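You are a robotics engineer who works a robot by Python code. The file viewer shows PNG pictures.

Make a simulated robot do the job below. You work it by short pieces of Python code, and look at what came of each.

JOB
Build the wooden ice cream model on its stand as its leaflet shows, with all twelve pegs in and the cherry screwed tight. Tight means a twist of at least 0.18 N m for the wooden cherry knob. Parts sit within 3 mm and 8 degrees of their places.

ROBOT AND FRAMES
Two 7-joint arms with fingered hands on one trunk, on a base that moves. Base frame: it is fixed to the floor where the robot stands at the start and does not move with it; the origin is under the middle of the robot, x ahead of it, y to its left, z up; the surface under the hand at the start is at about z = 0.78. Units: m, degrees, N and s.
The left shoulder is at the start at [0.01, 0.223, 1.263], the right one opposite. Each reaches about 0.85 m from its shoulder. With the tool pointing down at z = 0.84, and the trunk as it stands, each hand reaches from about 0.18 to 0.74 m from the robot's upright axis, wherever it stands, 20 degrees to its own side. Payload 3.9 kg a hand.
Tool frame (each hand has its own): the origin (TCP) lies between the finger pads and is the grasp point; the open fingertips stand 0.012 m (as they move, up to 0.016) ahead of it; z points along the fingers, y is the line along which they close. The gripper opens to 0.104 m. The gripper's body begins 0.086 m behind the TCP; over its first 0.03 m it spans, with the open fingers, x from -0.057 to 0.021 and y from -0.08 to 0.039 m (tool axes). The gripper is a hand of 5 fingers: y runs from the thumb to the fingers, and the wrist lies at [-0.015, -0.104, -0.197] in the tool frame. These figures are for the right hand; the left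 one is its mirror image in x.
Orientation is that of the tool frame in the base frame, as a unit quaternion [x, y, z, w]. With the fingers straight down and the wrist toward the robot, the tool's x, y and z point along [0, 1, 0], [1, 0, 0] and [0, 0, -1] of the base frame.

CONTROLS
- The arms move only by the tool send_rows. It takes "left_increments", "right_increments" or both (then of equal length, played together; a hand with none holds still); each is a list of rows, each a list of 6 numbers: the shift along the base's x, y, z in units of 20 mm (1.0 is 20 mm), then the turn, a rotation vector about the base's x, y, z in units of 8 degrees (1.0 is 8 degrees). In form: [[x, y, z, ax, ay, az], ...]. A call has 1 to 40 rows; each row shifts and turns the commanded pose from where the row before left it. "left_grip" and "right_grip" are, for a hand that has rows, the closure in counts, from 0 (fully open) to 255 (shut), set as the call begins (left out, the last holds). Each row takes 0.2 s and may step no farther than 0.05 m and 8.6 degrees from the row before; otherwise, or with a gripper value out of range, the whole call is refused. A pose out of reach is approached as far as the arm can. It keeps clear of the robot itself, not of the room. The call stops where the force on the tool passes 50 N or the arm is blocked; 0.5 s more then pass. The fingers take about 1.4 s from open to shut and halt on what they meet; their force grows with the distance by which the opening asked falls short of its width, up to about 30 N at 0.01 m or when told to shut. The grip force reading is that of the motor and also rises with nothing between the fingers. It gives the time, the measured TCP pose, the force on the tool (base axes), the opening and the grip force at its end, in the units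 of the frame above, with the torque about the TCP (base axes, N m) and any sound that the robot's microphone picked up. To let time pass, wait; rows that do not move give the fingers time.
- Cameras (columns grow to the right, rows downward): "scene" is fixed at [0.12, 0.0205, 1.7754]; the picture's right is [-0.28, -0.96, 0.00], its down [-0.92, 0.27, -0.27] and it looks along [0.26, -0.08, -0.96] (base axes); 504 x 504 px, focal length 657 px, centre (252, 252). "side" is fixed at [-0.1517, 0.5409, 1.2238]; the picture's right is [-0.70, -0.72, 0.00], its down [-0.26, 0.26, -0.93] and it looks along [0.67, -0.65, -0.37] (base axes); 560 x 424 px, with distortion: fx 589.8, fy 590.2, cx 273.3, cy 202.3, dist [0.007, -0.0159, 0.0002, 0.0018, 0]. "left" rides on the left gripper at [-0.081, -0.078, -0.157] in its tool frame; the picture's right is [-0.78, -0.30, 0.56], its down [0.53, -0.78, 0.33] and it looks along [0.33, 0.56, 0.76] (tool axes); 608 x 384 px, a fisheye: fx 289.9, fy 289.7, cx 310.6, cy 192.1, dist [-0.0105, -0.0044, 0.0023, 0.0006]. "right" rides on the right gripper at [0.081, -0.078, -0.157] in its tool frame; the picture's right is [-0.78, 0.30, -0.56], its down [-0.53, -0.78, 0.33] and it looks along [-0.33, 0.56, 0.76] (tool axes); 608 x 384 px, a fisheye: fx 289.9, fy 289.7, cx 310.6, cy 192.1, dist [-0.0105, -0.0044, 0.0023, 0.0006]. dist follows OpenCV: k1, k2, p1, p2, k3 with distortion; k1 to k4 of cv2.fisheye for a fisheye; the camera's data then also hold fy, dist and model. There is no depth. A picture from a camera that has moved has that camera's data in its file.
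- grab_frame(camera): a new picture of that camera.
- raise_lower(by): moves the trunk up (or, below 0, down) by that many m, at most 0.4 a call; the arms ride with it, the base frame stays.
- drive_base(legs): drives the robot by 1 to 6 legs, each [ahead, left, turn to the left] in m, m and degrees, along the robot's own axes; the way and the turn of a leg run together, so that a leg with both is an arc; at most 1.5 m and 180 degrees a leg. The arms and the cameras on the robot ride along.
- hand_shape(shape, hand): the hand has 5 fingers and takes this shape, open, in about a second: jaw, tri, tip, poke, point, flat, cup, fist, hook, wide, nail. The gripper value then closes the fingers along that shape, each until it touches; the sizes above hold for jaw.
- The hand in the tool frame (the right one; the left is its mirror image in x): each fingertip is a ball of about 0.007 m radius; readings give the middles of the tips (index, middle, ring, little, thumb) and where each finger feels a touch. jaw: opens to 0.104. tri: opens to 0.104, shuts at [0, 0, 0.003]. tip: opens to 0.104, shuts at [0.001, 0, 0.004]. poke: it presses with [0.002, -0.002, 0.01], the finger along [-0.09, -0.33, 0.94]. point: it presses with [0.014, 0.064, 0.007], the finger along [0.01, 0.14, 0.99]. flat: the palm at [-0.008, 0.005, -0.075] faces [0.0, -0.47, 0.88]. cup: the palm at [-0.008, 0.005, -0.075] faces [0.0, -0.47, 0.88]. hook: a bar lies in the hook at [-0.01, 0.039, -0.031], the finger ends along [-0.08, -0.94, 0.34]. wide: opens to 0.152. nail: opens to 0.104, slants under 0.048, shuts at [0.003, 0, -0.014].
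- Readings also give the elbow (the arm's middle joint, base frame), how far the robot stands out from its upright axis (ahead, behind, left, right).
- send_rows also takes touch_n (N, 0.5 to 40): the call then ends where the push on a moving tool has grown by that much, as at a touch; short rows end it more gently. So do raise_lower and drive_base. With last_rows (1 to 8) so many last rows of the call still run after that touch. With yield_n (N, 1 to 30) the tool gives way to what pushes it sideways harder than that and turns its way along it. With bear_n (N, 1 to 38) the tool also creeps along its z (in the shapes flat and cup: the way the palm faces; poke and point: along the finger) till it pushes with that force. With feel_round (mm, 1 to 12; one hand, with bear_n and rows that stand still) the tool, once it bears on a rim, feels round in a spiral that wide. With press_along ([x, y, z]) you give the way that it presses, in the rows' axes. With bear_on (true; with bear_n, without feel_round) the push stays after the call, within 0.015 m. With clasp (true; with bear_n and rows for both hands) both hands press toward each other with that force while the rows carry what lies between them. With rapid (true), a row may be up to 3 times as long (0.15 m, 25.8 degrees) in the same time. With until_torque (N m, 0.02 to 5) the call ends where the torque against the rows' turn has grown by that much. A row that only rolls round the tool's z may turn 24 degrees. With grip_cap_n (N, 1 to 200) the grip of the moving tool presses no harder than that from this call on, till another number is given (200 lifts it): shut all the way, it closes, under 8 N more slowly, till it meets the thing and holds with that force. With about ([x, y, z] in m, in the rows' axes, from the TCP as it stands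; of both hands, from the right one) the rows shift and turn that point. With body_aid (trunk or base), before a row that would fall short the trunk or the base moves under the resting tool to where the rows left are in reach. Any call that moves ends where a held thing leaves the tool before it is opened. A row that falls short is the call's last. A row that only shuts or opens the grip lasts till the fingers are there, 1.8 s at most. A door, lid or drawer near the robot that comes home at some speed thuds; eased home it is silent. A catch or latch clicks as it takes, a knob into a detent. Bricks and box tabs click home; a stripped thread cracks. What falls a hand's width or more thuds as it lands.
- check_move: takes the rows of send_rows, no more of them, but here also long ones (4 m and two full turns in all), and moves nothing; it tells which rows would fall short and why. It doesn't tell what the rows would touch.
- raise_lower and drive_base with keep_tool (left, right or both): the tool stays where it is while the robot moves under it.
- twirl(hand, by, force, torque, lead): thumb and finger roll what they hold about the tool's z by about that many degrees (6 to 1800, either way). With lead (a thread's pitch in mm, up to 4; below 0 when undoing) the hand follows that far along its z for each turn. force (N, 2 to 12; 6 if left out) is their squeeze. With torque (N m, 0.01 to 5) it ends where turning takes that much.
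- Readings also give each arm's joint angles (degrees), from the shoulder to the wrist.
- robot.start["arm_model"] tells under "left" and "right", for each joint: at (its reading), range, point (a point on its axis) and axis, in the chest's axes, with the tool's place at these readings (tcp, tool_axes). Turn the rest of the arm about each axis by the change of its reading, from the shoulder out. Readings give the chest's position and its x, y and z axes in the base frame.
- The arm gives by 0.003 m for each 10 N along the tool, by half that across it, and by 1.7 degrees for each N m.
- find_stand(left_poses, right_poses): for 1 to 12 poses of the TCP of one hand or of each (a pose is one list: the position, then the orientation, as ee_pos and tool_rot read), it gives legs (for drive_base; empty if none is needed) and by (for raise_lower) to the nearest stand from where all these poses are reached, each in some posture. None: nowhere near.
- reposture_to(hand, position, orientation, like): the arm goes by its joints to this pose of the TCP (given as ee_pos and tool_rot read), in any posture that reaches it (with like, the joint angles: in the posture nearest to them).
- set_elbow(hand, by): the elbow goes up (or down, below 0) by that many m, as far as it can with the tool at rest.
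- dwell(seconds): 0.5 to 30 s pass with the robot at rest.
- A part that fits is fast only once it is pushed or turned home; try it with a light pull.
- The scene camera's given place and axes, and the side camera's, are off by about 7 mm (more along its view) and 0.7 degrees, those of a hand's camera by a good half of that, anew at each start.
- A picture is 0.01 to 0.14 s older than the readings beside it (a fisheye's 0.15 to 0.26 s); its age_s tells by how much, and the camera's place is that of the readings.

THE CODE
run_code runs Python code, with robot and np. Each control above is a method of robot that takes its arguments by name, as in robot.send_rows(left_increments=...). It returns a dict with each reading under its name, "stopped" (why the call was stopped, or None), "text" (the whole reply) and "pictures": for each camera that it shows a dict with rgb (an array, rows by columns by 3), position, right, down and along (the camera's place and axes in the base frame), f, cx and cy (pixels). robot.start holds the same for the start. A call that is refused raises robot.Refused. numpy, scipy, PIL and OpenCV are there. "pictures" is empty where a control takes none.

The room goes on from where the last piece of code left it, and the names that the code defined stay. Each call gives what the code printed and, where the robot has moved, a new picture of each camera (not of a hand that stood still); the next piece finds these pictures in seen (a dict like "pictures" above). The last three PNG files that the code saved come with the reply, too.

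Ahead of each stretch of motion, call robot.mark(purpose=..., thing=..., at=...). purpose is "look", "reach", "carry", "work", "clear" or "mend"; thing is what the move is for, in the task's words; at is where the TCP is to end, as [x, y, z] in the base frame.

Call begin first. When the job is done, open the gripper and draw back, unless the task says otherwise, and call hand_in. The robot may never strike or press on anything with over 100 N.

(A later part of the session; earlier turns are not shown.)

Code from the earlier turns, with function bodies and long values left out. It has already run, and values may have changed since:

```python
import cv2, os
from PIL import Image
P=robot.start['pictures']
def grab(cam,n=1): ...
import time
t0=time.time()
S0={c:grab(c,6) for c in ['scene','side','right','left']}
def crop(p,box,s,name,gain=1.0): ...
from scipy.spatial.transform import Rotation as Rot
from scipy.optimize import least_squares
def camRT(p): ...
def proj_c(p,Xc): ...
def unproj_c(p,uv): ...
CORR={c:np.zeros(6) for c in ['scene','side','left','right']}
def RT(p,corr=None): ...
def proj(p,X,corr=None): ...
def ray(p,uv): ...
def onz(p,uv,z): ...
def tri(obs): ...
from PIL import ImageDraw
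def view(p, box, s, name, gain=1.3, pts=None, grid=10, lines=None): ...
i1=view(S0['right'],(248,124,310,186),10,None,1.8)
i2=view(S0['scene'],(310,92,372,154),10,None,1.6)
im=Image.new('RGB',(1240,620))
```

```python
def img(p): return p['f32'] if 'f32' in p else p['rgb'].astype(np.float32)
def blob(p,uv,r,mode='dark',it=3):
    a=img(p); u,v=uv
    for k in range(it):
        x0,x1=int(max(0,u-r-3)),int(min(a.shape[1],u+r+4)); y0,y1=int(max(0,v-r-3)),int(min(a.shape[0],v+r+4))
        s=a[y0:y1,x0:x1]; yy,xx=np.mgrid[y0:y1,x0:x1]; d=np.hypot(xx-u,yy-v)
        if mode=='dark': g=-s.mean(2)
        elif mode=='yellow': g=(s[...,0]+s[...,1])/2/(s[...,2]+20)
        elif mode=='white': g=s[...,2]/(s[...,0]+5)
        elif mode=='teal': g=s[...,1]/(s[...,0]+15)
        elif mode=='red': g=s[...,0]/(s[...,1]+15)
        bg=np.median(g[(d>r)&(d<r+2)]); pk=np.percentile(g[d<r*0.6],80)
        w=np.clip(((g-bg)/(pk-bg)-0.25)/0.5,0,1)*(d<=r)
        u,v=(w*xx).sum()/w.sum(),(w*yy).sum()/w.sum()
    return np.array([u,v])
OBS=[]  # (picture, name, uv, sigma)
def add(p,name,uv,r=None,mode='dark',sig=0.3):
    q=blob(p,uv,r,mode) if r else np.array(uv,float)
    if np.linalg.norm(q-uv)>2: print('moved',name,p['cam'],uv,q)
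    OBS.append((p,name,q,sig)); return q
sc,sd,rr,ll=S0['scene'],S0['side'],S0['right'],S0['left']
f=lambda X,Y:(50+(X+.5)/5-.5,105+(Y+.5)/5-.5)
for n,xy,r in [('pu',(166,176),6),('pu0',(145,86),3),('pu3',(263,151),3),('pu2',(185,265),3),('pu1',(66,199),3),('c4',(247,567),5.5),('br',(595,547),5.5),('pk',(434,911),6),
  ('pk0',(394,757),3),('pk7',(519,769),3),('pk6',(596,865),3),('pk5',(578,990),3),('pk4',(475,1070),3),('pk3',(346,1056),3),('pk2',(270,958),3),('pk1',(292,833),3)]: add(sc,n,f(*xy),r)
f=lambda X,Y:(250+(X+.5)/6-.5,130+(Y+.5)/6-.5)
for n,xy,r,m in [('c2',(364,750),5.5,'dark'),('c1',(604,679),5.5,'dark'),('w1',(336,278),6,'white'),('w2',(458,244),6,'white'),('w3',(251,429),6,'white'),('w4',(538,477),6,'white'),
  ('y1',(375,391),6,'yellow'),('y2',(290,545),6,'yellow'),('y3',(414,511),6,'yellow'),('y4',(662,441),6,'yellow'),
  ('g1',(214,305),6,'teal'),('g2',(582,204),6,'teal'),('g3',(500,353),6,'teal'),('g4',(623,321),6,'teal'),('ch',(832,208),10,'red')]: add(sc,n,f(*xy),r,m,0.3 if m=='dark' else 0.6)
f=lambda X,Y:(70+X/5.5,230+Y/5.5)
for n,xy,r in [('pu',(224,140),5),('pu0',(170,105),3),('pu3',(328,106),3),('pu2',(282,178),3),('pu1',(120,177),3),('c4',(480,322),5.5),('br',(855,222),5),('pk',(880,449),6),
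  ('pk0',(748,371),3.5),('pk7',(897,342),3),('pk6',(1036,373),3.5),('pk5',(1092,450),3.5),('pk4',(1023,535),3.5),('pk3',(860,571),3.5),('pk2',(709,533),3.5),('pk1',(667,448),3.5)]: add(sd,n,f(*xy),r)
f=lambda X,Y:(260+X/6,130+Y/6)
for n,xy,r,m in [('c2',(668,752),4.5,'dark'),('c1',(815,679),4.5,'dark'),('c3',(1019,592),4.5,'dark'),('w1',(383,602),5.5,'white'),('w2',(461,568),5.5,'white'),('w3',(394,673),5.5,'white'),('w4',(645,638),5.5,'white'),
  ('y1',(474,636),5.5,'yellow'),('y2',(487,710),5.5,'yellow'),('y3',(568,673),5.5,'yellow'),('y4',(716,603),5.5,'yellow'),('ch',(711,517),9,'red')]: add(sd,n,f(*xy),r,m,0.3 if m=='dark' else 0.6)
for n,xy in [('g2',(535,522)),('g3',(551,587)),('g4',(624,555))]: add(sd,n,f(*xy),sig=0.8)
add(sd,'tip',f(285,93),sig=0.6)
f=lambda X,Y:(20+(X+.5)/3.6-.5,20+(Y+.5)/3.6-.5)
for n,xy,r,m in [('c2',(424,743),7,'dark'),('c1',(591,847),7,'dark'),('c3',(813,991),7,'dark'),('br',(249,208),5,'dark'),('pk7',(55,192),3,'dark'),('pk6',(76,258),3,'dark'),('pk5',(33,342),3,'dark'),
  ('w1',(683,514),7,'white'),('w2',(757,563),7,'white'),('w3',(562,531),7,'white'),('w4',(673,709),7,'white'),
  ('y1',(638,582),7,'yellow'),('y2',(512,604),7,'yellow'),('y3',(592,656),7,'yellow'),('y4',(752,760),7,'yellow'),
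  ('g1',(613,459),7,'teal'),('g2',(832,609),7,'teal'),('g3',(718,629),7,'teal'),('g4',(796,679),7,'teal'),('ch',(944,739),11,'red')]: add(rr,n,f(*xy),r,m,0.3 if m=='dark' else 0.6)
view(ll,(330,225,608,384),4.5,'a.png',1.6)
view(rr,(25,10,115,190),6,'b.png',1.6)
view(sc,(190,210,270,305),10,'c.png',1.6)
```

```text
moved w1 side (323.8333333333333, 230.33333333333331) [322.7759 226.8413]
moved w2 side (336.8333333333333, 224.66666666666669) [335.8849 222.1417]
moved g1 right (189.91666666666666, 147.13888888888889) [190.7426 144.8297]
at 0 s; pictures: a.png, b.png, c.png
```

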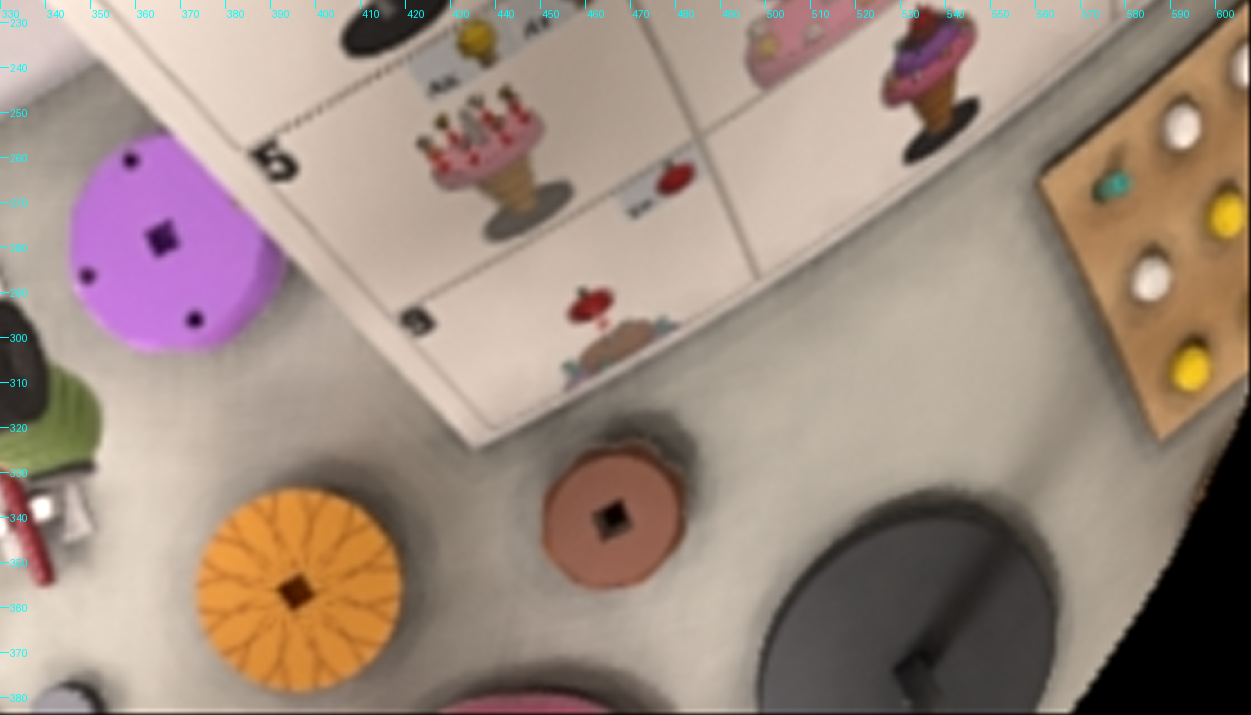

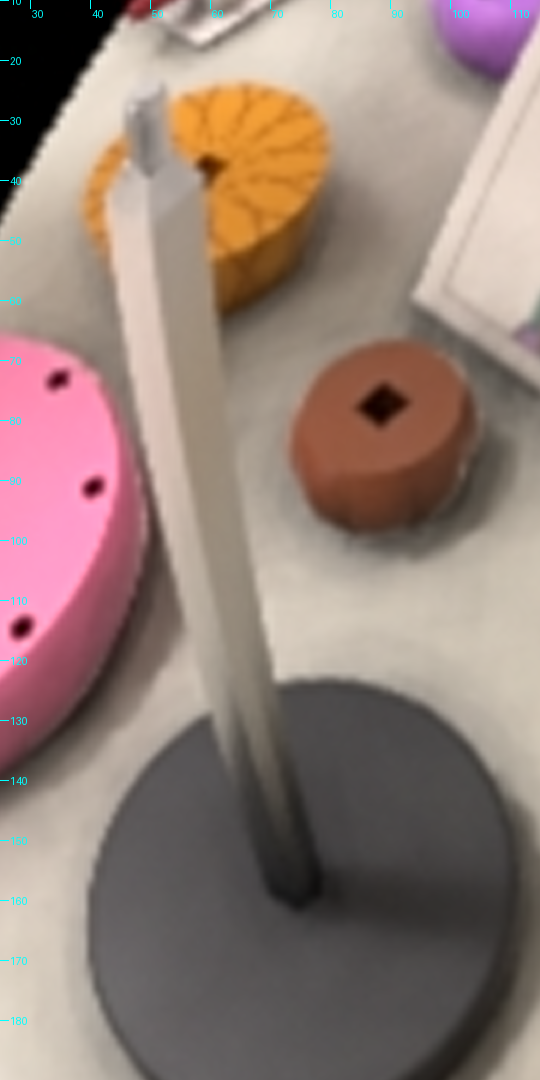

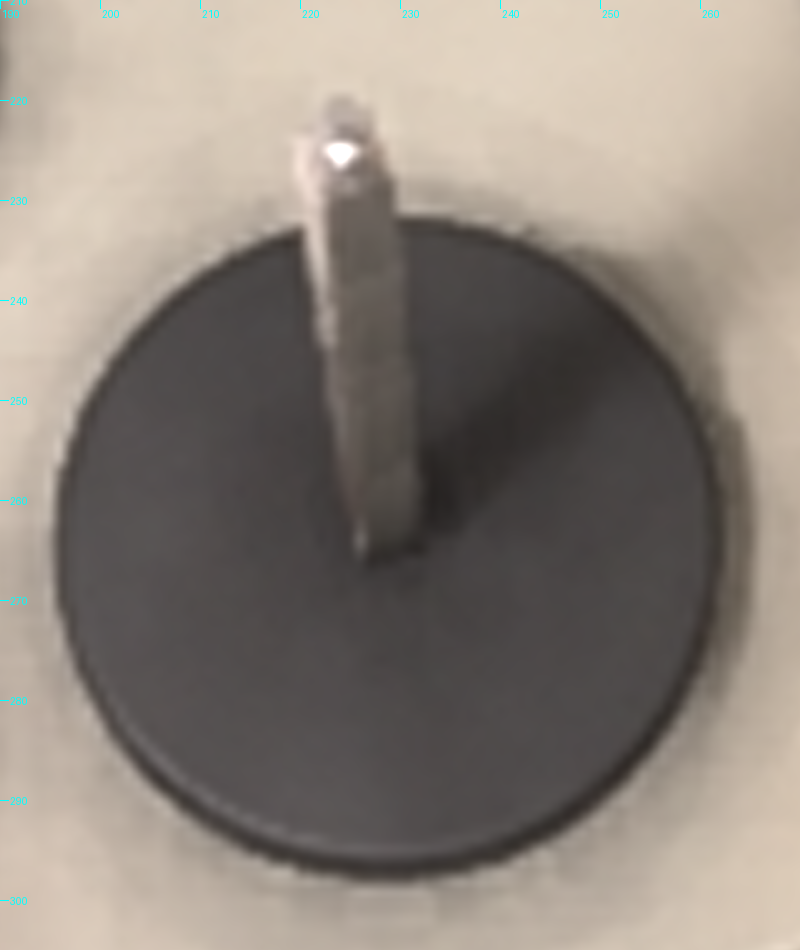

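```python
OBS=[o for o in OBS if not ((o[0] is sd and o[1] in('w1','w2')) or (o[0] is rr and o[1]=='g1'))]
add(sd,'w1',(323.8,230.3),sig=0.8); add(sd,'w2',(336.8,224.7),sig=0.8); add(rr,'g1',(189.9,147.1),sig=0.8)
f=lambda X,Y:(330+X/4.5,225+Y/4.5)
for n,xy,r,m in [('pu',(161,239),5.5,'dark'),('pu0',(131,160),3,'dark'),('pu1',(87,276),3,'dark'),('pu2',(195,320),3,'dark'),('c4',(295,593),5.5,'dark'),('br',(612,519),6,'dark'),
 ('w1',(1182,126),7,'white'),('w3',(1151,278),7,'white'),('y2',(1191,369),7,'yellow'),('g1',(1112,187),6,'teal')]: add(ll,n,f(*xy),r,m,0.3 if m=='dark' else 0.6)
add(sc,'tip',(224.2,221.8),sig=0.6); add(rr,'tip',(49.2,26.3),sig=0.8)
# board corners (top) and leaflet corner
add(sc,'bA',(272.3,177.0),sig=.6); add(sc,'bB',(352.5,155.5),sig=.6); add(sc,'bC',(372.5,211.0),sig=.6); add(sc,'bD',(289.7,234.2),sig=.6)
add(ll,'bA',f(1037,183),sig=.6); add(ll,'bD',f(1160,441),sig=.6)
add(rr,'bA',(184.5,137.5),sig=.8); add(rr,'bB',(262,189),sig=.8); add(rr,'bC',(233,248.5),sig=.8); add(rr,'bD',(144.3,192),sig=.8)
add(sd,'bC',(392.5,234.5),sig=.7); add(sd,'bD',(342.3,258),sig=.7); add(sd,'bA',(297.5,240.5),sig=.7)
add(sc,'lf',(142.2,199.2),sig=.7); add(ll,'lf',f(478,449),sig=.7); add(rr,'lf',(93.7,59.5),sig=.7); add(sd,'lf',(189,281.5),sig=1)
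PTS={}
def BA(verbose=True,extra=None):
    names=sorted({o[1] for o in OBS}); names=[n for n in names if sum(o[1]==n for o in OBS)>=2]
    for n in names:
        if n not in PTS: PTS[n]=tri([(o[0],o[2]) for o in OBS if o[1]==n])[0]
    cams=['scene','side','left','right']; idx={n:i for i,n in enumerate(names)}
    groups={}
    for o in OBS:
        if o[1] in idx: groups.setdefault(id(o[0]),[o[0],[],[],[],[]]); g=groups[id(o[0])]; g[1].append(idx[o[1]]); g[2].append(o[2]); g[3].append(o[3]); g[4].append(o[1])
    G=[(g[0],np.array(g[1]),np.array(g[2]),np.array(g[3]),g[4]) for g in groups.values()]
    pri={'scene':[.004,.004,.007]+[np.radians(.45)]*3,'side':[.004,.004,.007]+[np.radians(.45)]*3,'left':[.0025]*3+[np.radians(.27)]*3,'right':[.0025]*3+[np.radians(.27)]*3}
    def res(x):
        C={c:x[6*i:6*i+6] for i,c in enumerate(cams)}; X=x[24:].reshape(-1,3); out=[]
        for p,ii,uv,sg,nm in G: out.append(((proj(p,X[ii],C[p['cam']])-uv)/sg[:,None]).ravel())
        for c in cams: out.append(C[c]/np.array(pri[c]))
        if extra: out.append(extra(C,{n:X[i] for n,i in idx.items()}))
        return np.concatenate(out)
    x0=np.concatenate([CORR[c] for c in cams]+[PTS[n] for n in names])
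    r=least_squares(res,x0,loss='soft_l1',f_scale=2,x_scale=0.001)
    for i,c in enumerate(cams): CORR[c]=r.x[6*i:6*i+6]
    for n,i in idx.items(): PTS[n]=r.x[24+3*i:27+3*i]
    cov=np.linalg.inv(r.jac.T@r.jac); sdv=np.sqrt(np.diag(cov))
    if verbose:
        for i,c in enumerate(cams): print(c,CORR[c][:3]*1000,np.degrees(CORR[c][3:]),'+-',sdv[6*i:6*i+3]*1000)
        for p,ii,uv,sg,nm in G:
            e=proj(p,np.array([PTS[n] for n in nm]))-uv; print(p['cam'],p.get('tag',''),len(nm),'rms %.2f'%np.sqrt((e**2).mean()),[(n,np.round(k,1).tolist()) for n,k,s in zip(nm,e,sg) if np.abs(k).max()>2.5*s])
    return {n:sdv[24+3*i:27+3*i] for n,i in idx.items()}
def flat(C,X):
    o=[]
    for g in (['pk']+['pk%d'%i for i in range(8)],['pu']+['pu%d'%i for i in range(4)],['w1','w2','w3','w4','y1','y2','y3','y4'],['g1','g2','g3','g4'],['bA','bB','bC','bD'],['c1','c2','c3','c4']):
        z=np.array([X[n][2] for n in g]); o.append((z-z.mean())/0.0005)
    return np.concatenate(o)
s=BA(extra=flat)
for n in PTS: print(n,PTS[n],s[n]*1000)
```

```text
scene [-2.6671 -2.2343 -2.6066] [-0.3421  0.2626 -0.2889] +- [3.1754 3.17   4.2492]
side [-3.5672  1.0054  3.3997] [ 0.0605 -0.438   0.1562] +- [2.9324 3.0938 4.8784]
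left [ 0.2671  0.5412 -2.8246] [-0.0407  0.1441  0.222 ] +- [2.0041 2.0973 2.0841]
right [-0.3522  1.0756  1.3955] [-0.1381  0.1707 -1.2483] +- [1.9489 2.1152 2.0115]
scene  37 rms 0.34 [('pk7', [-0.8, 0.3]), ('pk6', [0.1, -1.3]), ('pk5', [0.1, -1.3])]
side  36 rms 0.40 []
right  26 rms 4.91 [('c2', [-0.1, -0.8]), ('br', [1.4, -2.9]), ('pk7', [5.4, 13.0]), ('pk6', [-10.4, 18.6]), ('pk5', [-22.0, 9.4]), ('lf', [1.4, -2.0])]
left  13 rms 0.28 []
bA [ 0.4892 -0.1242  0.7877] [2.4982 2.3092 3.5846]
bB [ 0.49   -0.2612  0.7879] [2.7559 2.8024 3.6102]
bC [ 0.3901 -0.2617  0.7878] [2.404  2.7684 3.595 ]
bD [ 0.3894 -0.1242  0.788 ] [2.2584 2.2595 3.5799]
br [0.4707 0.0506 0.8011] [2.3297 2.1592 3.4029]
c1 [ 0.346  -0.2073  0.8036] [2.1775 2.42   3.3278]
c2 [ 0.3452 -0.1421  0.8037] [2.1407 2.217  3.3045]
c3 [ 0.3402 -0.2985  0.8034] [2.2863 2.9268 3.3668]
c4 [0.4934 0.1563 0.8038] [2.4368 2.4495 3.3223]
ch [ 0.4581 -0.3108  0.7881] [2.7529 3.1162 4.0081]
g1 [ 0.474  -0.142   0.8008] [2.4551 2.3307 3.5972]
g2 [ 0.4753 -0.2443  0.8008] [2.6241 2.6729 3.6051]
g3 [ 0.4413 -0.2101  0.8008] [2.4568 2.5061 3.5981]
g4 [ 0.441  -0.2444  0.8007] [2.4917 2.6529 3.603 ]
lf [0.5131 0.0862 0.7781] [2.6445 2.3992 4.0129]
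pk [0.3698 0.126  0.8087] [2.17   2.2821 3.1811]
pk0 [0.42   0.1263 0.8086] [2.2442 2.3121 3.2004]
pk1 [0.405  0.1618 0.8087] [2.2417 2.4081 3.1925]
pk2 [0.3697 0.1764 0.8087] [2.2062 2.4349 3.1784]
pk3 [0.3343 0.1616 0.8085] [2.1735 2.3718 3.1672]
pk4 [0.3196 0.1258 0.8087] [2.1467 2.2647 3.1631]
pk5 [0.3362 0.0898 0.8083] [2.2579 2.2107 3.1884]
pk6 [0.3719 0.0752 0.8082] [2.3004 2.1993 3.2036]
pk7 [0.4047 0.0917 0.8105] [2.2142 2.2503 3.2268]
pu [0.6296 0.1521 0.8056] [2.9797 2.578  3.5161]
pu0 [0.662  0.1518 0.8055] [3.1548 2.6189 3.542 ]
pu1 [0.6303 0.1844 0.8057] [3.0008 2.7003 3.5095]
pu2 [0.5975 0.1526 0.8056] [2.8217 2.5407 3.4906]
pu3 [0.629  0.1197 0.8056] [3.001  2.5022 3.5282]
tip [ 0.3694 -0.0183  1.0013] [1.988  1.9829 2.426 ]
w1 [ 0.4743 -0.1753  0.7955] [2.4539 2.3928 3.4732]
w2 [ 0.4747 -0.2095  0.7954] [2.557  2.5241 3.4838]
w3 [ 0.4396 -0.141   0.7955] [2.3306 2.2787 3.465 ]
w4 [ 0.4058 -0.2099  0.7954] [2.3307 2.491  3.4738]
y1 [ 0.4394 -0.1752  0.7953] [2.3969 2.387  3.4734]
y2 [ 0.4054 -0.1414  0.7952] [2.2608 2.2666 3.4556]
y3 [ 0.4054 -0.1753  0.7952] [2.3011 2.3737 3.468 ]
y4 [ 0.4058 -0.244   0.7952] [2.37   2.6394 3.481 ]
at 0 s; pictures: none, as the robot has not moved
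```

```python
ren={'pk7':'pk0','pk6':'pk7','pk5':'pk6'}
OBS=[(o[0],ren.get(o[1],o[1]) if o[0] is rr else o[1],o[2],o[3]) for o in OBS]
s=BA(extra=flat)
for n in PTS: print(n,PTS[n])
def circ(c,r,z=None,n=48):
    a=np.linspace(0,2*np.pi,n+1); z=c[2] if z is None else z
    return np.stack([c[0]+r*np.cos(a),c[1]+r*np.sin(a),np.full(n+1,z)],1)
# leaflet top corners, wall
for nm,ob in [('leafTL',[(sd,(123,96)),(ll,(308,187))]),('leafTR',[(sd,(310,67)),(rr,(440,60))]),('leafBR',[(sd,(362,208)),(rr,(304,203)),(sc,(391,133))]),('tableFR',[(sd,(467,242)),(sc,(444.5,254)),(rr,(262,340))])]:
    print(nm,tri([(p,np.array(u,float)) for p,u in ob]))
```

```text
scene [-0.8205 -1.9944  0.3694] [-0.2755  0.0147 -0.2613] +- [2.9249 3.0358 4.1359]
side [-3.7322  2.358   4.3378] [ 0.2162 -0.5577  0.2443] +- [2.6716 2.9971 4.8618]
left [-1.0843  0.8033 -2.3607] [-0.034   0.0246  0.2475] +- [2.0279 2.097  2.0014]
right [0.4216 1.4757 1.1549] [ 0.0041 -0.1514 -0.1011] +- [1.8605 2.0412 1.9449]
scene  37 rms 0.15 []
side  36 rms 0.26 []
right  26 rms 0.20 []
left  13 rms 0.30 []
bA [ 0.4904 -0.1216  0.79  ]
bB [ 0.4902 -0.2578  0.7902]
bC [ 0.3907 -0.2578  0.7901]
bD [ 0.3909 -0.1213  0.7904]
br [0.472  0.0525 0.8035]
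c1 [ 0.347  -0.2036  0.8059]
c2 [ 0.3466 -0.1388  0.8059]
c3 [ 0.3399 -0.2932  0.8059]
c4 [0.4942 0.1579 0.8058]
ch [ 0.458  -0.3068  0.7903]
g1 [ 0.4752 -0.1393  0.803 ]
g2 [ 0.4757 -0.2412  0.8029]
g3 [ 0.4421 -0.2071  0.8029]
g4 [ 0.4414 -0.2411  0.8028]
lf [0.5147 0.0879 0.7824]
pk [0.371  0.1275 0.81  ]
pk0 [0.4214 0.1277 0.8099]
pk1 [0.4062 0.1631 0.81  ]
pk2 [0.3709 0.1777 0.81  ]
pk3 [0.3356 0.1629 0.8097]
pk4 [0.3209 0.1273 0.8099]
pk5 [0.3356 0.092  0.8101]
pk6 [0.3713 0.0775 0.81  ]
pk7 [0.4068 0.092  0.8104]
pu [0.6301 0.1538 0.8078]
pu0 [0.6624 0.1535 0.8077]
pu1 [0.6308 0.186  0.8078]
pu2 [0.5981 0.1542 0.8078]
pu3 [0.6294 0.1215 0.8078]
tip [ 0.3715 -0.017   1.003 ]
w1 [ 0.4754 -0.1725  0.7977]
w2 [ 0.4755 -0.2066  0.7976]
w3 [ 0.441  -0.1382  0.7978]
w4 [ 0.4066 -0.2065  0.7977]
y1 [ 0.4404 -0.1723  0.7975]
y2 [ 0.4069 -0.1384  0.7974]
y3 [ 0.4065 -0.1721  0.7975]
y4 [ 0.4063 -0.2403  0.7974]
leafTL (array([0.6648, 0.0863, 1.0448]), array([-0.7063, -0.5032,  0.5102,  0.133 ]))
leafTR (array([ 0.6616, -0.3311,  1.0447]), array([-0.2944, -1.0862, -0.6075,  0.6228]))
leafBR (array([ 0.5144, -0.3318,  0.7835]), array([ 0.593 , -0.1237,  0.1709,  0.9699, -1.2702, -0.7827]))
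tableFR (array([ 0.2962, -0.348 ,  0.7771]), array([ 0.6554, -0.0159,  0.2271, -0.7491, -0.6631, -0.1775]))
at 0 s; pictures: none, as the robot has not moved
```

```python
from scipy.special import erf
from scipy.ndimage import map_coordinates
def sq(c,s,yaw,z=None):
    a=np.radians(yaw+45+90*np.arange(5)); r=s/np.sqrt(2); z=c[2] if z is None else z
    return np.stack([c[0]+r*np.cos(a),c[1]+r*np.sin(a),np.full(5,z)],1)
def polymask(P,xx,yy,sig):
    # blurred convex polygon, product of edge erfs
    m=np.ones_like(xx,float); c=P[:-1].mean(0)
    for a,b in zip(P[:-1],P[1:]):
        n=np.array([b[1]-a[1],a[0]-b[0]]); n/=np.linalg.norm(n)
        if n@(c-a)<0: n=-n
        m*=0.5*(1+erf(((xx-a[0])*n[0]+(yy-a[1])*n[1])/(sig*np.sqrt(2))))
    return m
def fitsq(p,c,s=0.011,yaw0=(0,30,60),ch=0,R=None,marg=3):
    R=np.eye(3) if R is None else R
    a=img(p)[...,ch]; best=None
    def poly(x): return proj(p,c+(sq([x[0],x[1],0],x[2],x[3]))@R.T)
    P=poly([0,0,s,0]); u,v=P[:4].mean(0); r=np.linalg.norm(P[:4]-[u,v],axis=1).max()+marg
    yy,xx=np.mgrid[int(v-r):int(v+r+2),int(u-r):int(u+r+2)]; ok=(np.hypot(xx-u,yy-v)<=r)&(xx>=0)&(yy>=0)&(xx<a.shape[1])&(yy<a.shape[0]); xx,yy=xx[ok],yy[ok]; I=a[yy,xx]
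    def res(x):
        m=polymask(poly([x[0]/1e3,x[1]/1e3,x[2]/1e3,x[3]]),xx,yy,x[4])
        A=np.stack([m,1-m,(1-m)*(xx-u),(1-m)*(yy-v),m*(xx-u),m*(yy-v)],1); k=np.linalg.lstsq(A,I,rcond=None)[0]
        return A@k-I
    for y0 in yaw0:
        q=least_squares(res,[0,0,s*1e3,y0,0.7],loss='soft_l1',f_scale=6)
        if best is None or q.cost<best.cost: best=q
    x=best.x
    return c+R@np.array([x[0]/1e3,x[1]/1e3,0]),x[2],(x[3]+45)%90-45,x[4],np.sqrt((best.fun**2).mean())
for n,ps in [('c1',[sc,rr,sd]),('c2',[sc,rr,sd]),('c3',[rr,sd]),('c4',[sc,ll,sd]),('pk',[sc,sd]),('pu',[sc,ll,sd]),('br',[sc,ll,rr,sd])]:
    for p in ps: print(n,p['cam'],*[np.round(k,4 if i==0 else 2) for i,k in enumerate(fitsq(p,PTS[n]))])
def edgepts(p,c,r,z=None,span=0.004,angs=None,key=None):
    a=img(p); out=[]; z=c[2] if z is None else z
    for an in (np.radians(np.arange(0,360,7.5)) if angs is None else np.radians(angs)):
        rs=np.linspace(r-span,r+span,41); X=np.stack([c[0]+rs*np.cos(an),c[1]+rs*np.sin(an),np.full(41,z)],1); uv=proj(p,X)
        g=np.stack([map_coordinates(a[...,k],[uv[:,1],uv[:,0]],order=1) for k in range(3)],1)
        g=g if key is None else key(g)[:,None]
        d=np.linalg.norm(g[4:]-g[:-4],axis=1); i=d.argmax(); w=np.clip(d-0.6*d[i],0,None); w[np.abs(np.arange(len(d))-i)>7]=0
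        rr_=(w*rs[2:-2]).sum()/w.sum(); out.append([c[0]+rr_*np.cos(an),c[1]+rr_*np.sin(an)])
    return np.array(out)
def fitcirc(E,c,r):
    q=least_squares(lambda x:np.hypot(E[:,0]-x[0],E[:,1]-x[1])-x[2],[c[0],c[1],r],loss='cauchy',f_scale=0.0003); return q.x,np.median(np.abs(q.fun))
for n,p,r in [('c1',rr,.018),('c1',sc,.018),('c2',rr,.024),('c2',sc,.024),('c3',rr,.03),('c4',sc,.036),('c4',ll,.036),('br',ll,.022),('br',sc,.023),('pk',sc,.058),('pu',sc,.039)]:
    print(n,p['cam'],fitcirc(edgepts(p,PTS[n],r),PTS[n],r))
for p in (sc,rr,sd): print('base',fitcirc(edgepts(p,PTS['tip'],.049,z=0.792),PTS['tip'],.049))
```

```text
c1 scene [ 0.3473 -0.2039  0.8059] 10.4 6.45 0.49 6.65
c1 right [ 0.3472 -0.2038  0.8059] 10.41 4.28 0.86 5.32
c1 side [ 0.3471 -0.2037  0.8059] 10.81 6.58 0.24 16.48
c2 scene [ 0.3466 -0.139   0.8059] 10.38 3.35 0.51 6.61
c2 right [ 0.3467 -0.1387  0.8059] 10.54 3.54 0.77 5.03
c2 side [ 0.3464 -0.1386  0.8059] 10.7 2.04 0.35 14.22
c3 right [ 0.3399 -0.2932  0.8059] 10.52 0.77 0.76 3.67
c3 side [ 0.3401 -0.2921  0.8059] 10.67 8.0 0.46 7.84
c4 scene [0.4943 0.1579 0.8058] 10.32 11.9 0.5 5.44
c4 left [0.4942 0.1578 0.8058] 10.35 12.39 0.75 3.15
c4 side [0.4943 0.1579 0.8058] 10.47 13.3 0.39 6.17
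pk scene [0.3712 0.1276 0.81  ] 10.66 0.06 0.39 4.31
pk side [0.3711 0.1274 0.81  ] 10.51 0.42 0.33 1.99
pu scene [0.6301 0.1537 0.8078] 10.19 -0.97 0.52 2.66
pu left [0.6301 0.1537 0.8078] 10.4 -0.05 0.82 2.0
pu side [0.6301 0.1538 0.8078] 10.58 -1.26 0.36 1.89
br scene [0.4717 0.0524 0.8035] 10.04 2.68 0.54 2.93
br left [0.4717 0.0529 0.8035] 9.95 0.2 0.91 2.8
br right [0.4718 0.0527 0.8035] 10.16 -0.51 0.72 1.33
br side [0.4721 0.0522 0.8035] 11.18 0.63 0.39 9.58
c1 right (array([ 0.347 , -0.2038,  0.0187]), np.float64(8.145338472342369e-05))
c1 scene (array([ 0.3472, -0.2038,  0.0188]), np.float64(0.00022180713667410354))
c2 right (array([ 0.3465, -0.1389,  0.0245]), np.float64(7.871322792470971e-05))
c2 scene (array([ 0.3466, -0.1389,  0.0246]), np.float64(0.00017247708521818741))
c3 right (array([ 0.3396, -0.2934,  0.0303]), np.float64(0.00014139766712035866))
c4 scene (array([0.494 , 0.1577, 0.036 ]), np.float64(0.00017206106636285384))
c4 left (array([0.4944, 0.1577, 0.036 ]), np.float64(0.0002233480474111739))
br left (array([0.4709, 0.0535, 0.0221]), np.float64(0.00043095560053465695))
br scene (array([0.4716, 0.0534, 0.0216]), np.float64(0.0007461504231534889))
pk scene (array([0.371 , 0.1289, 0.0575]), np.float64(0.00042076220432953407))
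pu scene (array([0.6302, 0.1546, 0.038 ]), np.float64(0.000667194119670908))
base (array([ 0.3713, -0.0165,  0.0519]), np.float64(0.0002105606824903232))
base (array([ 0.3717, -0.0152,  0.0508]), np.float64(0.0003621138925348731))
base (array([ 0.3723, -0.017 ,  0.0513]), np.float64(0.00030382564865300346))
at 0 s; pictures: none, as the robot has not moved
```

```python
import matplotlib; matplotlib.use('Agg'); import matplotlib.pyplot as plt
def strip(p,c,z0,z1,w=0.015,res=0.0002):
    R,t=RT(p); d=np.array([c[0]-t[0],c[1]-t[1],0]); d/=np.linalg.norm(d); e=np.array([d[1],-d[0],0])
    ls=np.arange(-w,w+1e-9,res); zs=np.arange(z1,z0,-res)
    X=np.array([c[0],c[1],0])+ls[None,:,None]*e+zs[:,None,None]*np.array([0,0,1.])
    uv=proj(p,X.reshape(-1,3)).reshape(len(zs),len(ls),2).astype(np.float32)
    return cv2.remap(img(p),uv[...,0],uv[...,1],cv2.INTER_CUBIC),ls,zs,np.degrees(np.arctan2(d[1],d[0]))
fig,ax=plt.subplots(2,3,figsize=(14,11))
for i,(p,zr) in enumerate([(sc,(0.86,0.93)),(rr,(0.93,0.965)),(sd,(0.86,0.93))]):
    im,ls,zs,az=strip(p,PTS['tip'],0.78,1.015)
    ax[0,i].imshow(np.clip(im*1.5/255,0,1),extent=[-15,15,zs[-1]*1e3,zs[0]*1e3],aspect=0.35); ax[0,i].set_title('%s az %.1f'%(p['cam'],az))
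    k=(zs>zr[0])&(zs<zr[1]); pr=np.median(im[k],0); 
    g=np.linalg.norm(np.gradient(pr,axis=0),axis=1); ax[1,i].plot(ls*1e3,pr); ax[1,i].plot(ls*1e3,g*10,'k'); ax[1,i].grid()
    print(p['cam'],az,[(round(ls[j]*1e3,1),round(float(g[j]),1)) for j in range(1,len(g)-1) if g[j]>g[j-1] and g[j]>g[j+1] and g[j]>1])
plt.tight_layout(); plt.savefig('a.png',dpi=90); plt.close()
```

```text
Traceback (most recent call last):
  File "code8", line 2, in <module>
    import matplotlib; matplotlib.use('Agg'); import matplotlib.pyplot as plt
    ^^^^^^^^^^^^^^^^^
ModuleNotFoundError: No module named 'matplotlib'
at 0 s; pictures: none, as the robot has not moved
```

```python
def strip(p,c,z0,z1,w=0.015,res=0.0002):
    R,t=RT(p); d=np.array([c[0]-t[0],c[1]-t[1],0]); d/=np.linalg.norm(d); e=np.array([d[1],-d[0],0])
    ls=np.arange(-w,w+1e-9,res); zs=np.arange(z1,z0,-res)
    X=np.array([c[0],c[1],0])+ls[None,:,None]*e+zs[:,None,None]*np.array([0,0,1.])
    uv=proj(p,X.reshape(-1,3)).reshape(len(zs),len(ls),2).astype(np.float32)
    return cv2.remap(img(p),uv[...,0],uv[...,1],cv2.INTER_CUBIC),ls,zs,np.degrees(np.arctan2(d[1],d[0]))
def savestrips(L,name,gain=1.5):
    im=Image.fromarray(np.clip(np.concatenate([s[0] for s in L],1)*gain,0,255).astype(np.uint8)); d=ImageDraw.Draw(im); zs=L[0][2]
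    for z in np.arange(np.ceil(zs[-1]*100),zs[0]*100)/100:
        y=np.abs(zs-z).argmin(); x=0
        for s in L: d.line([(x,y),(x+12,y)],fill=(0,255,255)); d.text((x+14,y-5),'%.2f'%z,fill=(0,255,255)); x+=s[0].shape[1]
    im.save(name)
L=[]
for i,(p,zr) in enumerate([(sc,(0.86,0.93)),(rr,(0.91,0.945)),(sd,(0.86,0.93))]):
    im,ls,zs,az=strip(p,PTS['tip'],0.78,1.015,w=0.025); L.append((im,ls,zs))
    k=(zs>zr[0])&(zs<zr[1]); pr=np.mean(im[k],0); 
    g=np.linalg.norm(np.gradient(pr,axis=0),axis=1)
    print(p['cam'],az,[(round(float(ls[j])*1e3,1),round(float(g[j]),1)) for j in range(1,len(g)-1) if g[j]>g[j-1] and g[j]>g[j+1] and g[j]>1])
savestrips(L,'a.png')
```

```text
scene -8.605171290611969 [(-6.6, 6.7), (-4.4, 3.8), (5.4, 2.3)]
right 59.1159371974626 [(-21.8, 1.1), (-20.4, 1.1), (-17.4, 4.2), (-14.6, 1.1), (-11.4, 4.3), (-8.8, 5.0), (-6.8, 16.3), (-4.4, 1.2), (-1.2, 6.5), (6.8, 3.3), (16.2, 3.0), (17.4, 3.1)]
side -47.13289697545515 [(-9.4, 2.0), (-7.6, 7.4), (-6.0, 1.1), (0.2, 4.2), (4.8, 1.4), (6.6, 1.2), (8.2, 1.6), (9.4, 1.7), (13.8, 1.4), (17.8, 1.4)]
at 0 s; pictures: a.png
```

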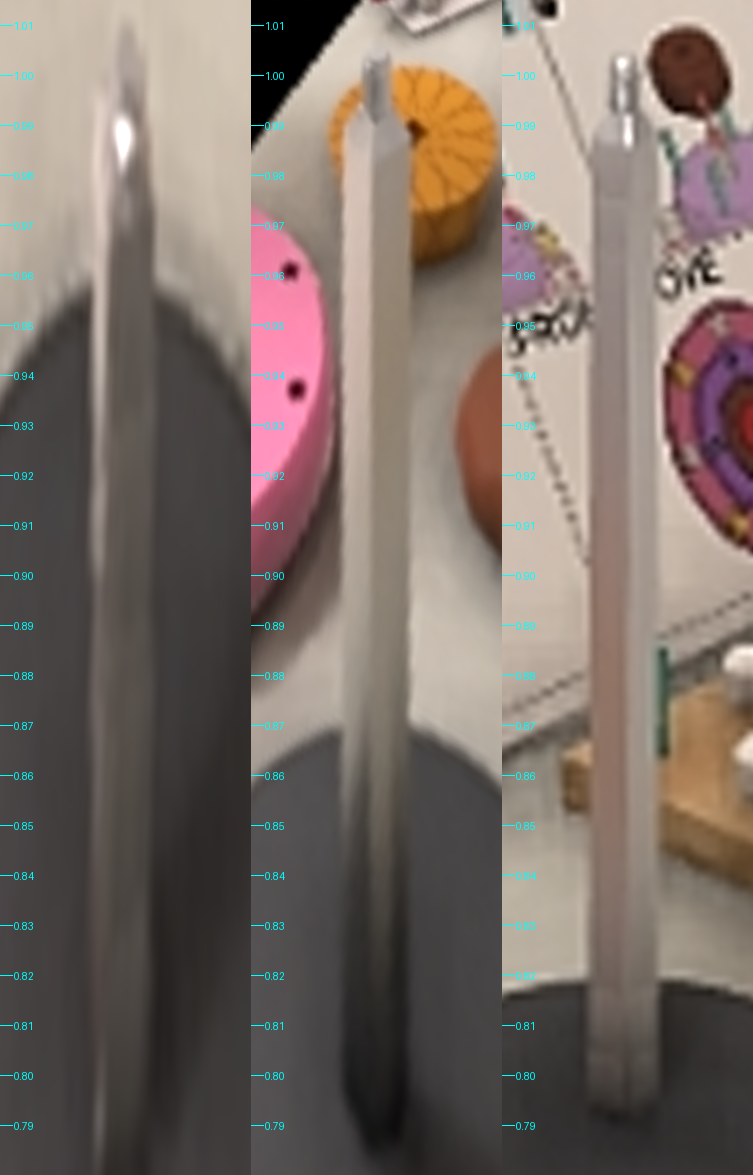

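```python
view(sc,(300,0,504,504),2.4,'a.png',1.3,grid=20)
view(sd,(280,0,560,424),2.8,'b.png',1.4,grid=20)
view(rr,(130,0,608,384),2.6,'c.png',1.6,grid=20)
```

```text
at 0 s; pictures: a.png, b.png, c.png
```

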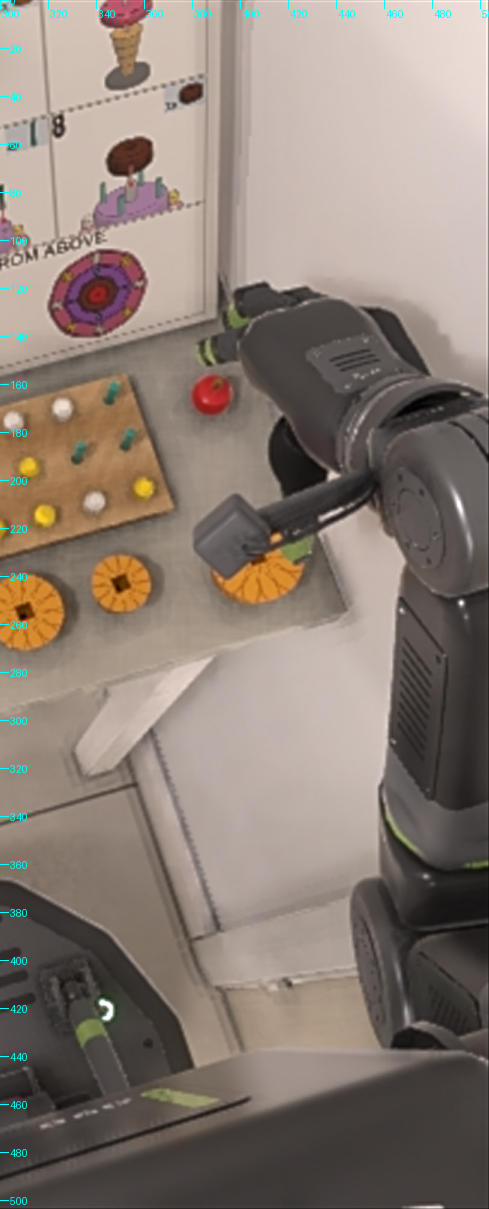

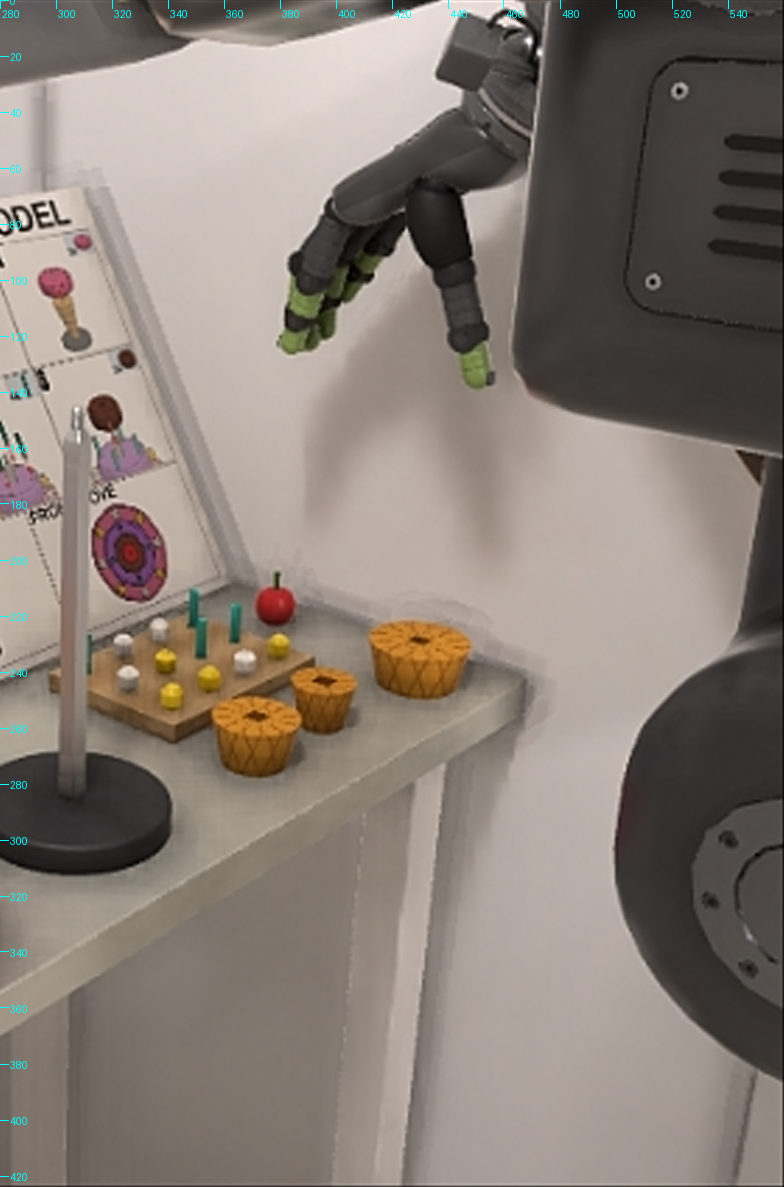

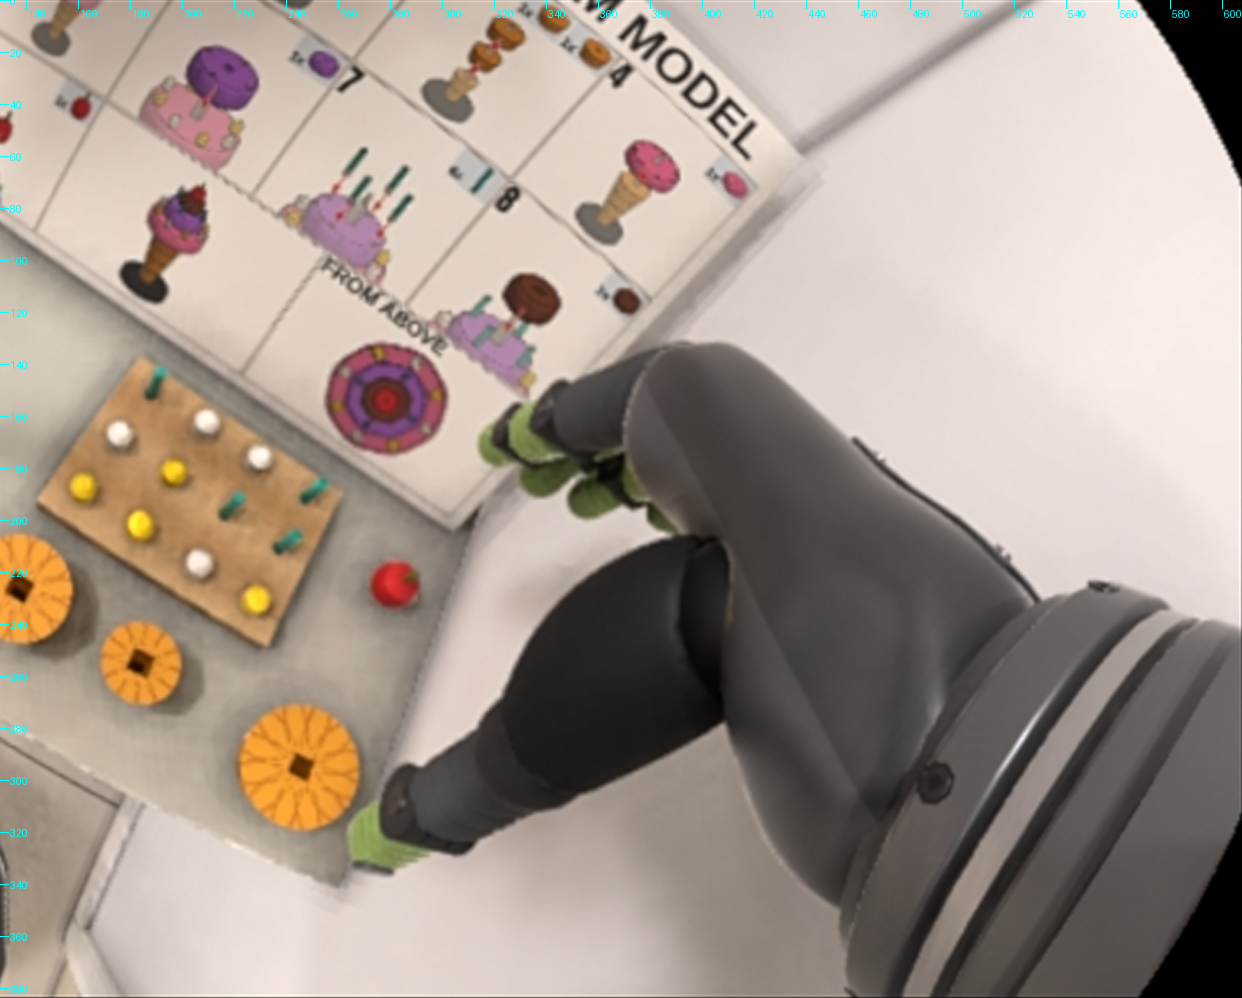

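```python
def bearing(obs):
    A=np.zeros((2,2));b=np.zeros(2)
    for p,uv in obs:
        t,d=ray(p,uv); d=d[0][:2]/np.linalg.norm(d[0][:2]); M=np.eye(2)-np.outer(d,d); A+=M;b+=M@t[:2]
    return np.linalg.solve(A,b)
print('corner',bearing([(sd,(296.5,45)),(rr,(130+860/2.6,122/2.6))]))
for uv in [(357,327),(380,391),(388,411)]: print('floor',onz(sc,uv,0.0))
for uv in [(364,305),(392,388)]: print('skirting top',onz(sc,uv,0.08),onz(sc,uv,0.1))
for uv in [(444.5,254),(432,220),(396,130)]: print('table edge',onz(sc,uv,0.778))
for uv in [(300,225),(282,283)]: print('table edge r',onz(rr,uv,0.778))
for uv in [(0,120),(100,100)]: print('back edge',onz(sc,uv,0.778))
print('toys',[onz(sc,uv,0.788)[0] for uv in [(52,341),(47,310),(41,280),(35,252),(30,180),(25,140),(38,214)]])
print('other leaflet',onz(sc,(8,236),0.778),tri([(sd,np.array((50,345.))),(ll,np.array((323,369.)))]))
print(robot.start['text'] if False else '')
help(robot.send_rows)
r=robot.check_move(right_increments=[[0,0,0,0,0,0]]); print(r)
```

```text
corner [ 0.7245 -0.358 ]
floor [[ 0.3035 -0.3323  0.    ]]
floor [[ 0.1247 -0.3362  0.    ]]
floor [[ 0.0701 -0.3394  0.    ]]
skirting top [[ 0.3451 -0.3525  0.08  ]] [[ 0.3425 -0.3481  0.1   ]]
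skirting top [[ 0.1231 -0.3517  0.08  ]] [[ 0.1231 -0.3473  0.1   ]]
table edge [[ 0.295  -0.3469  0.778 ]]
table edge [[ 0.3533 -0.3476  0.778 ]]
table edge [[ 0.5175 -0.3451  0.778 ]]
table edge r [[ 0.481  -0.3405  0.778 ]]
table edge r [[ 0.3841 -0.3465  0.778 ]]
back edge [[0.719  0.2821 0.778 ]]
back edge [[0.7085 0.1142 0.778 ]]
toys [array([0.3313, 0.2713, 0.788 ]), array([0.3797, 0.269 , 0.788 ]), array([0.4283, 0.2685, 0.788 ]), array([0.4749, 0.2685, 0.788 ]), array([0.5951, 0.2527, 0.788 ]), array([0.6662, 0.2469, 0.788 ]), array([0.5349, 0.2517, 0.788 ])]
other leaflet [[0.5163 0.3069 0.778 ]] (array([0.5155, 0.3088, 0.7747]), array([ 0.5111,  0.2239, -0.78  , -0.2359]))

Help on function call in module __main__:

call(**given)

{'stopped': None, 'text': 'every row is in reach\nright fingertips at the last pose, as now bent (base frame): [[0.41, -0.251, 0.99], [0.411, -0.268, 0.989], [0.411, -0.285, 0.993], [0.409, -0.3, 1.012], [0.293, -0.257, 0.991]]', 'every row is in reach': '', 'right fingertips at the last pose, as now bent (base frame)': [[0.41, -0.251, 0.99], [0.411, -0.268, 0.989], [0.411, -0.285, 0.993], [0.409, -0.3, 1.012], [0.293, -0.257, 0.991]], 'pictures': {}}
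at 0 s; pictures: scene, side
```

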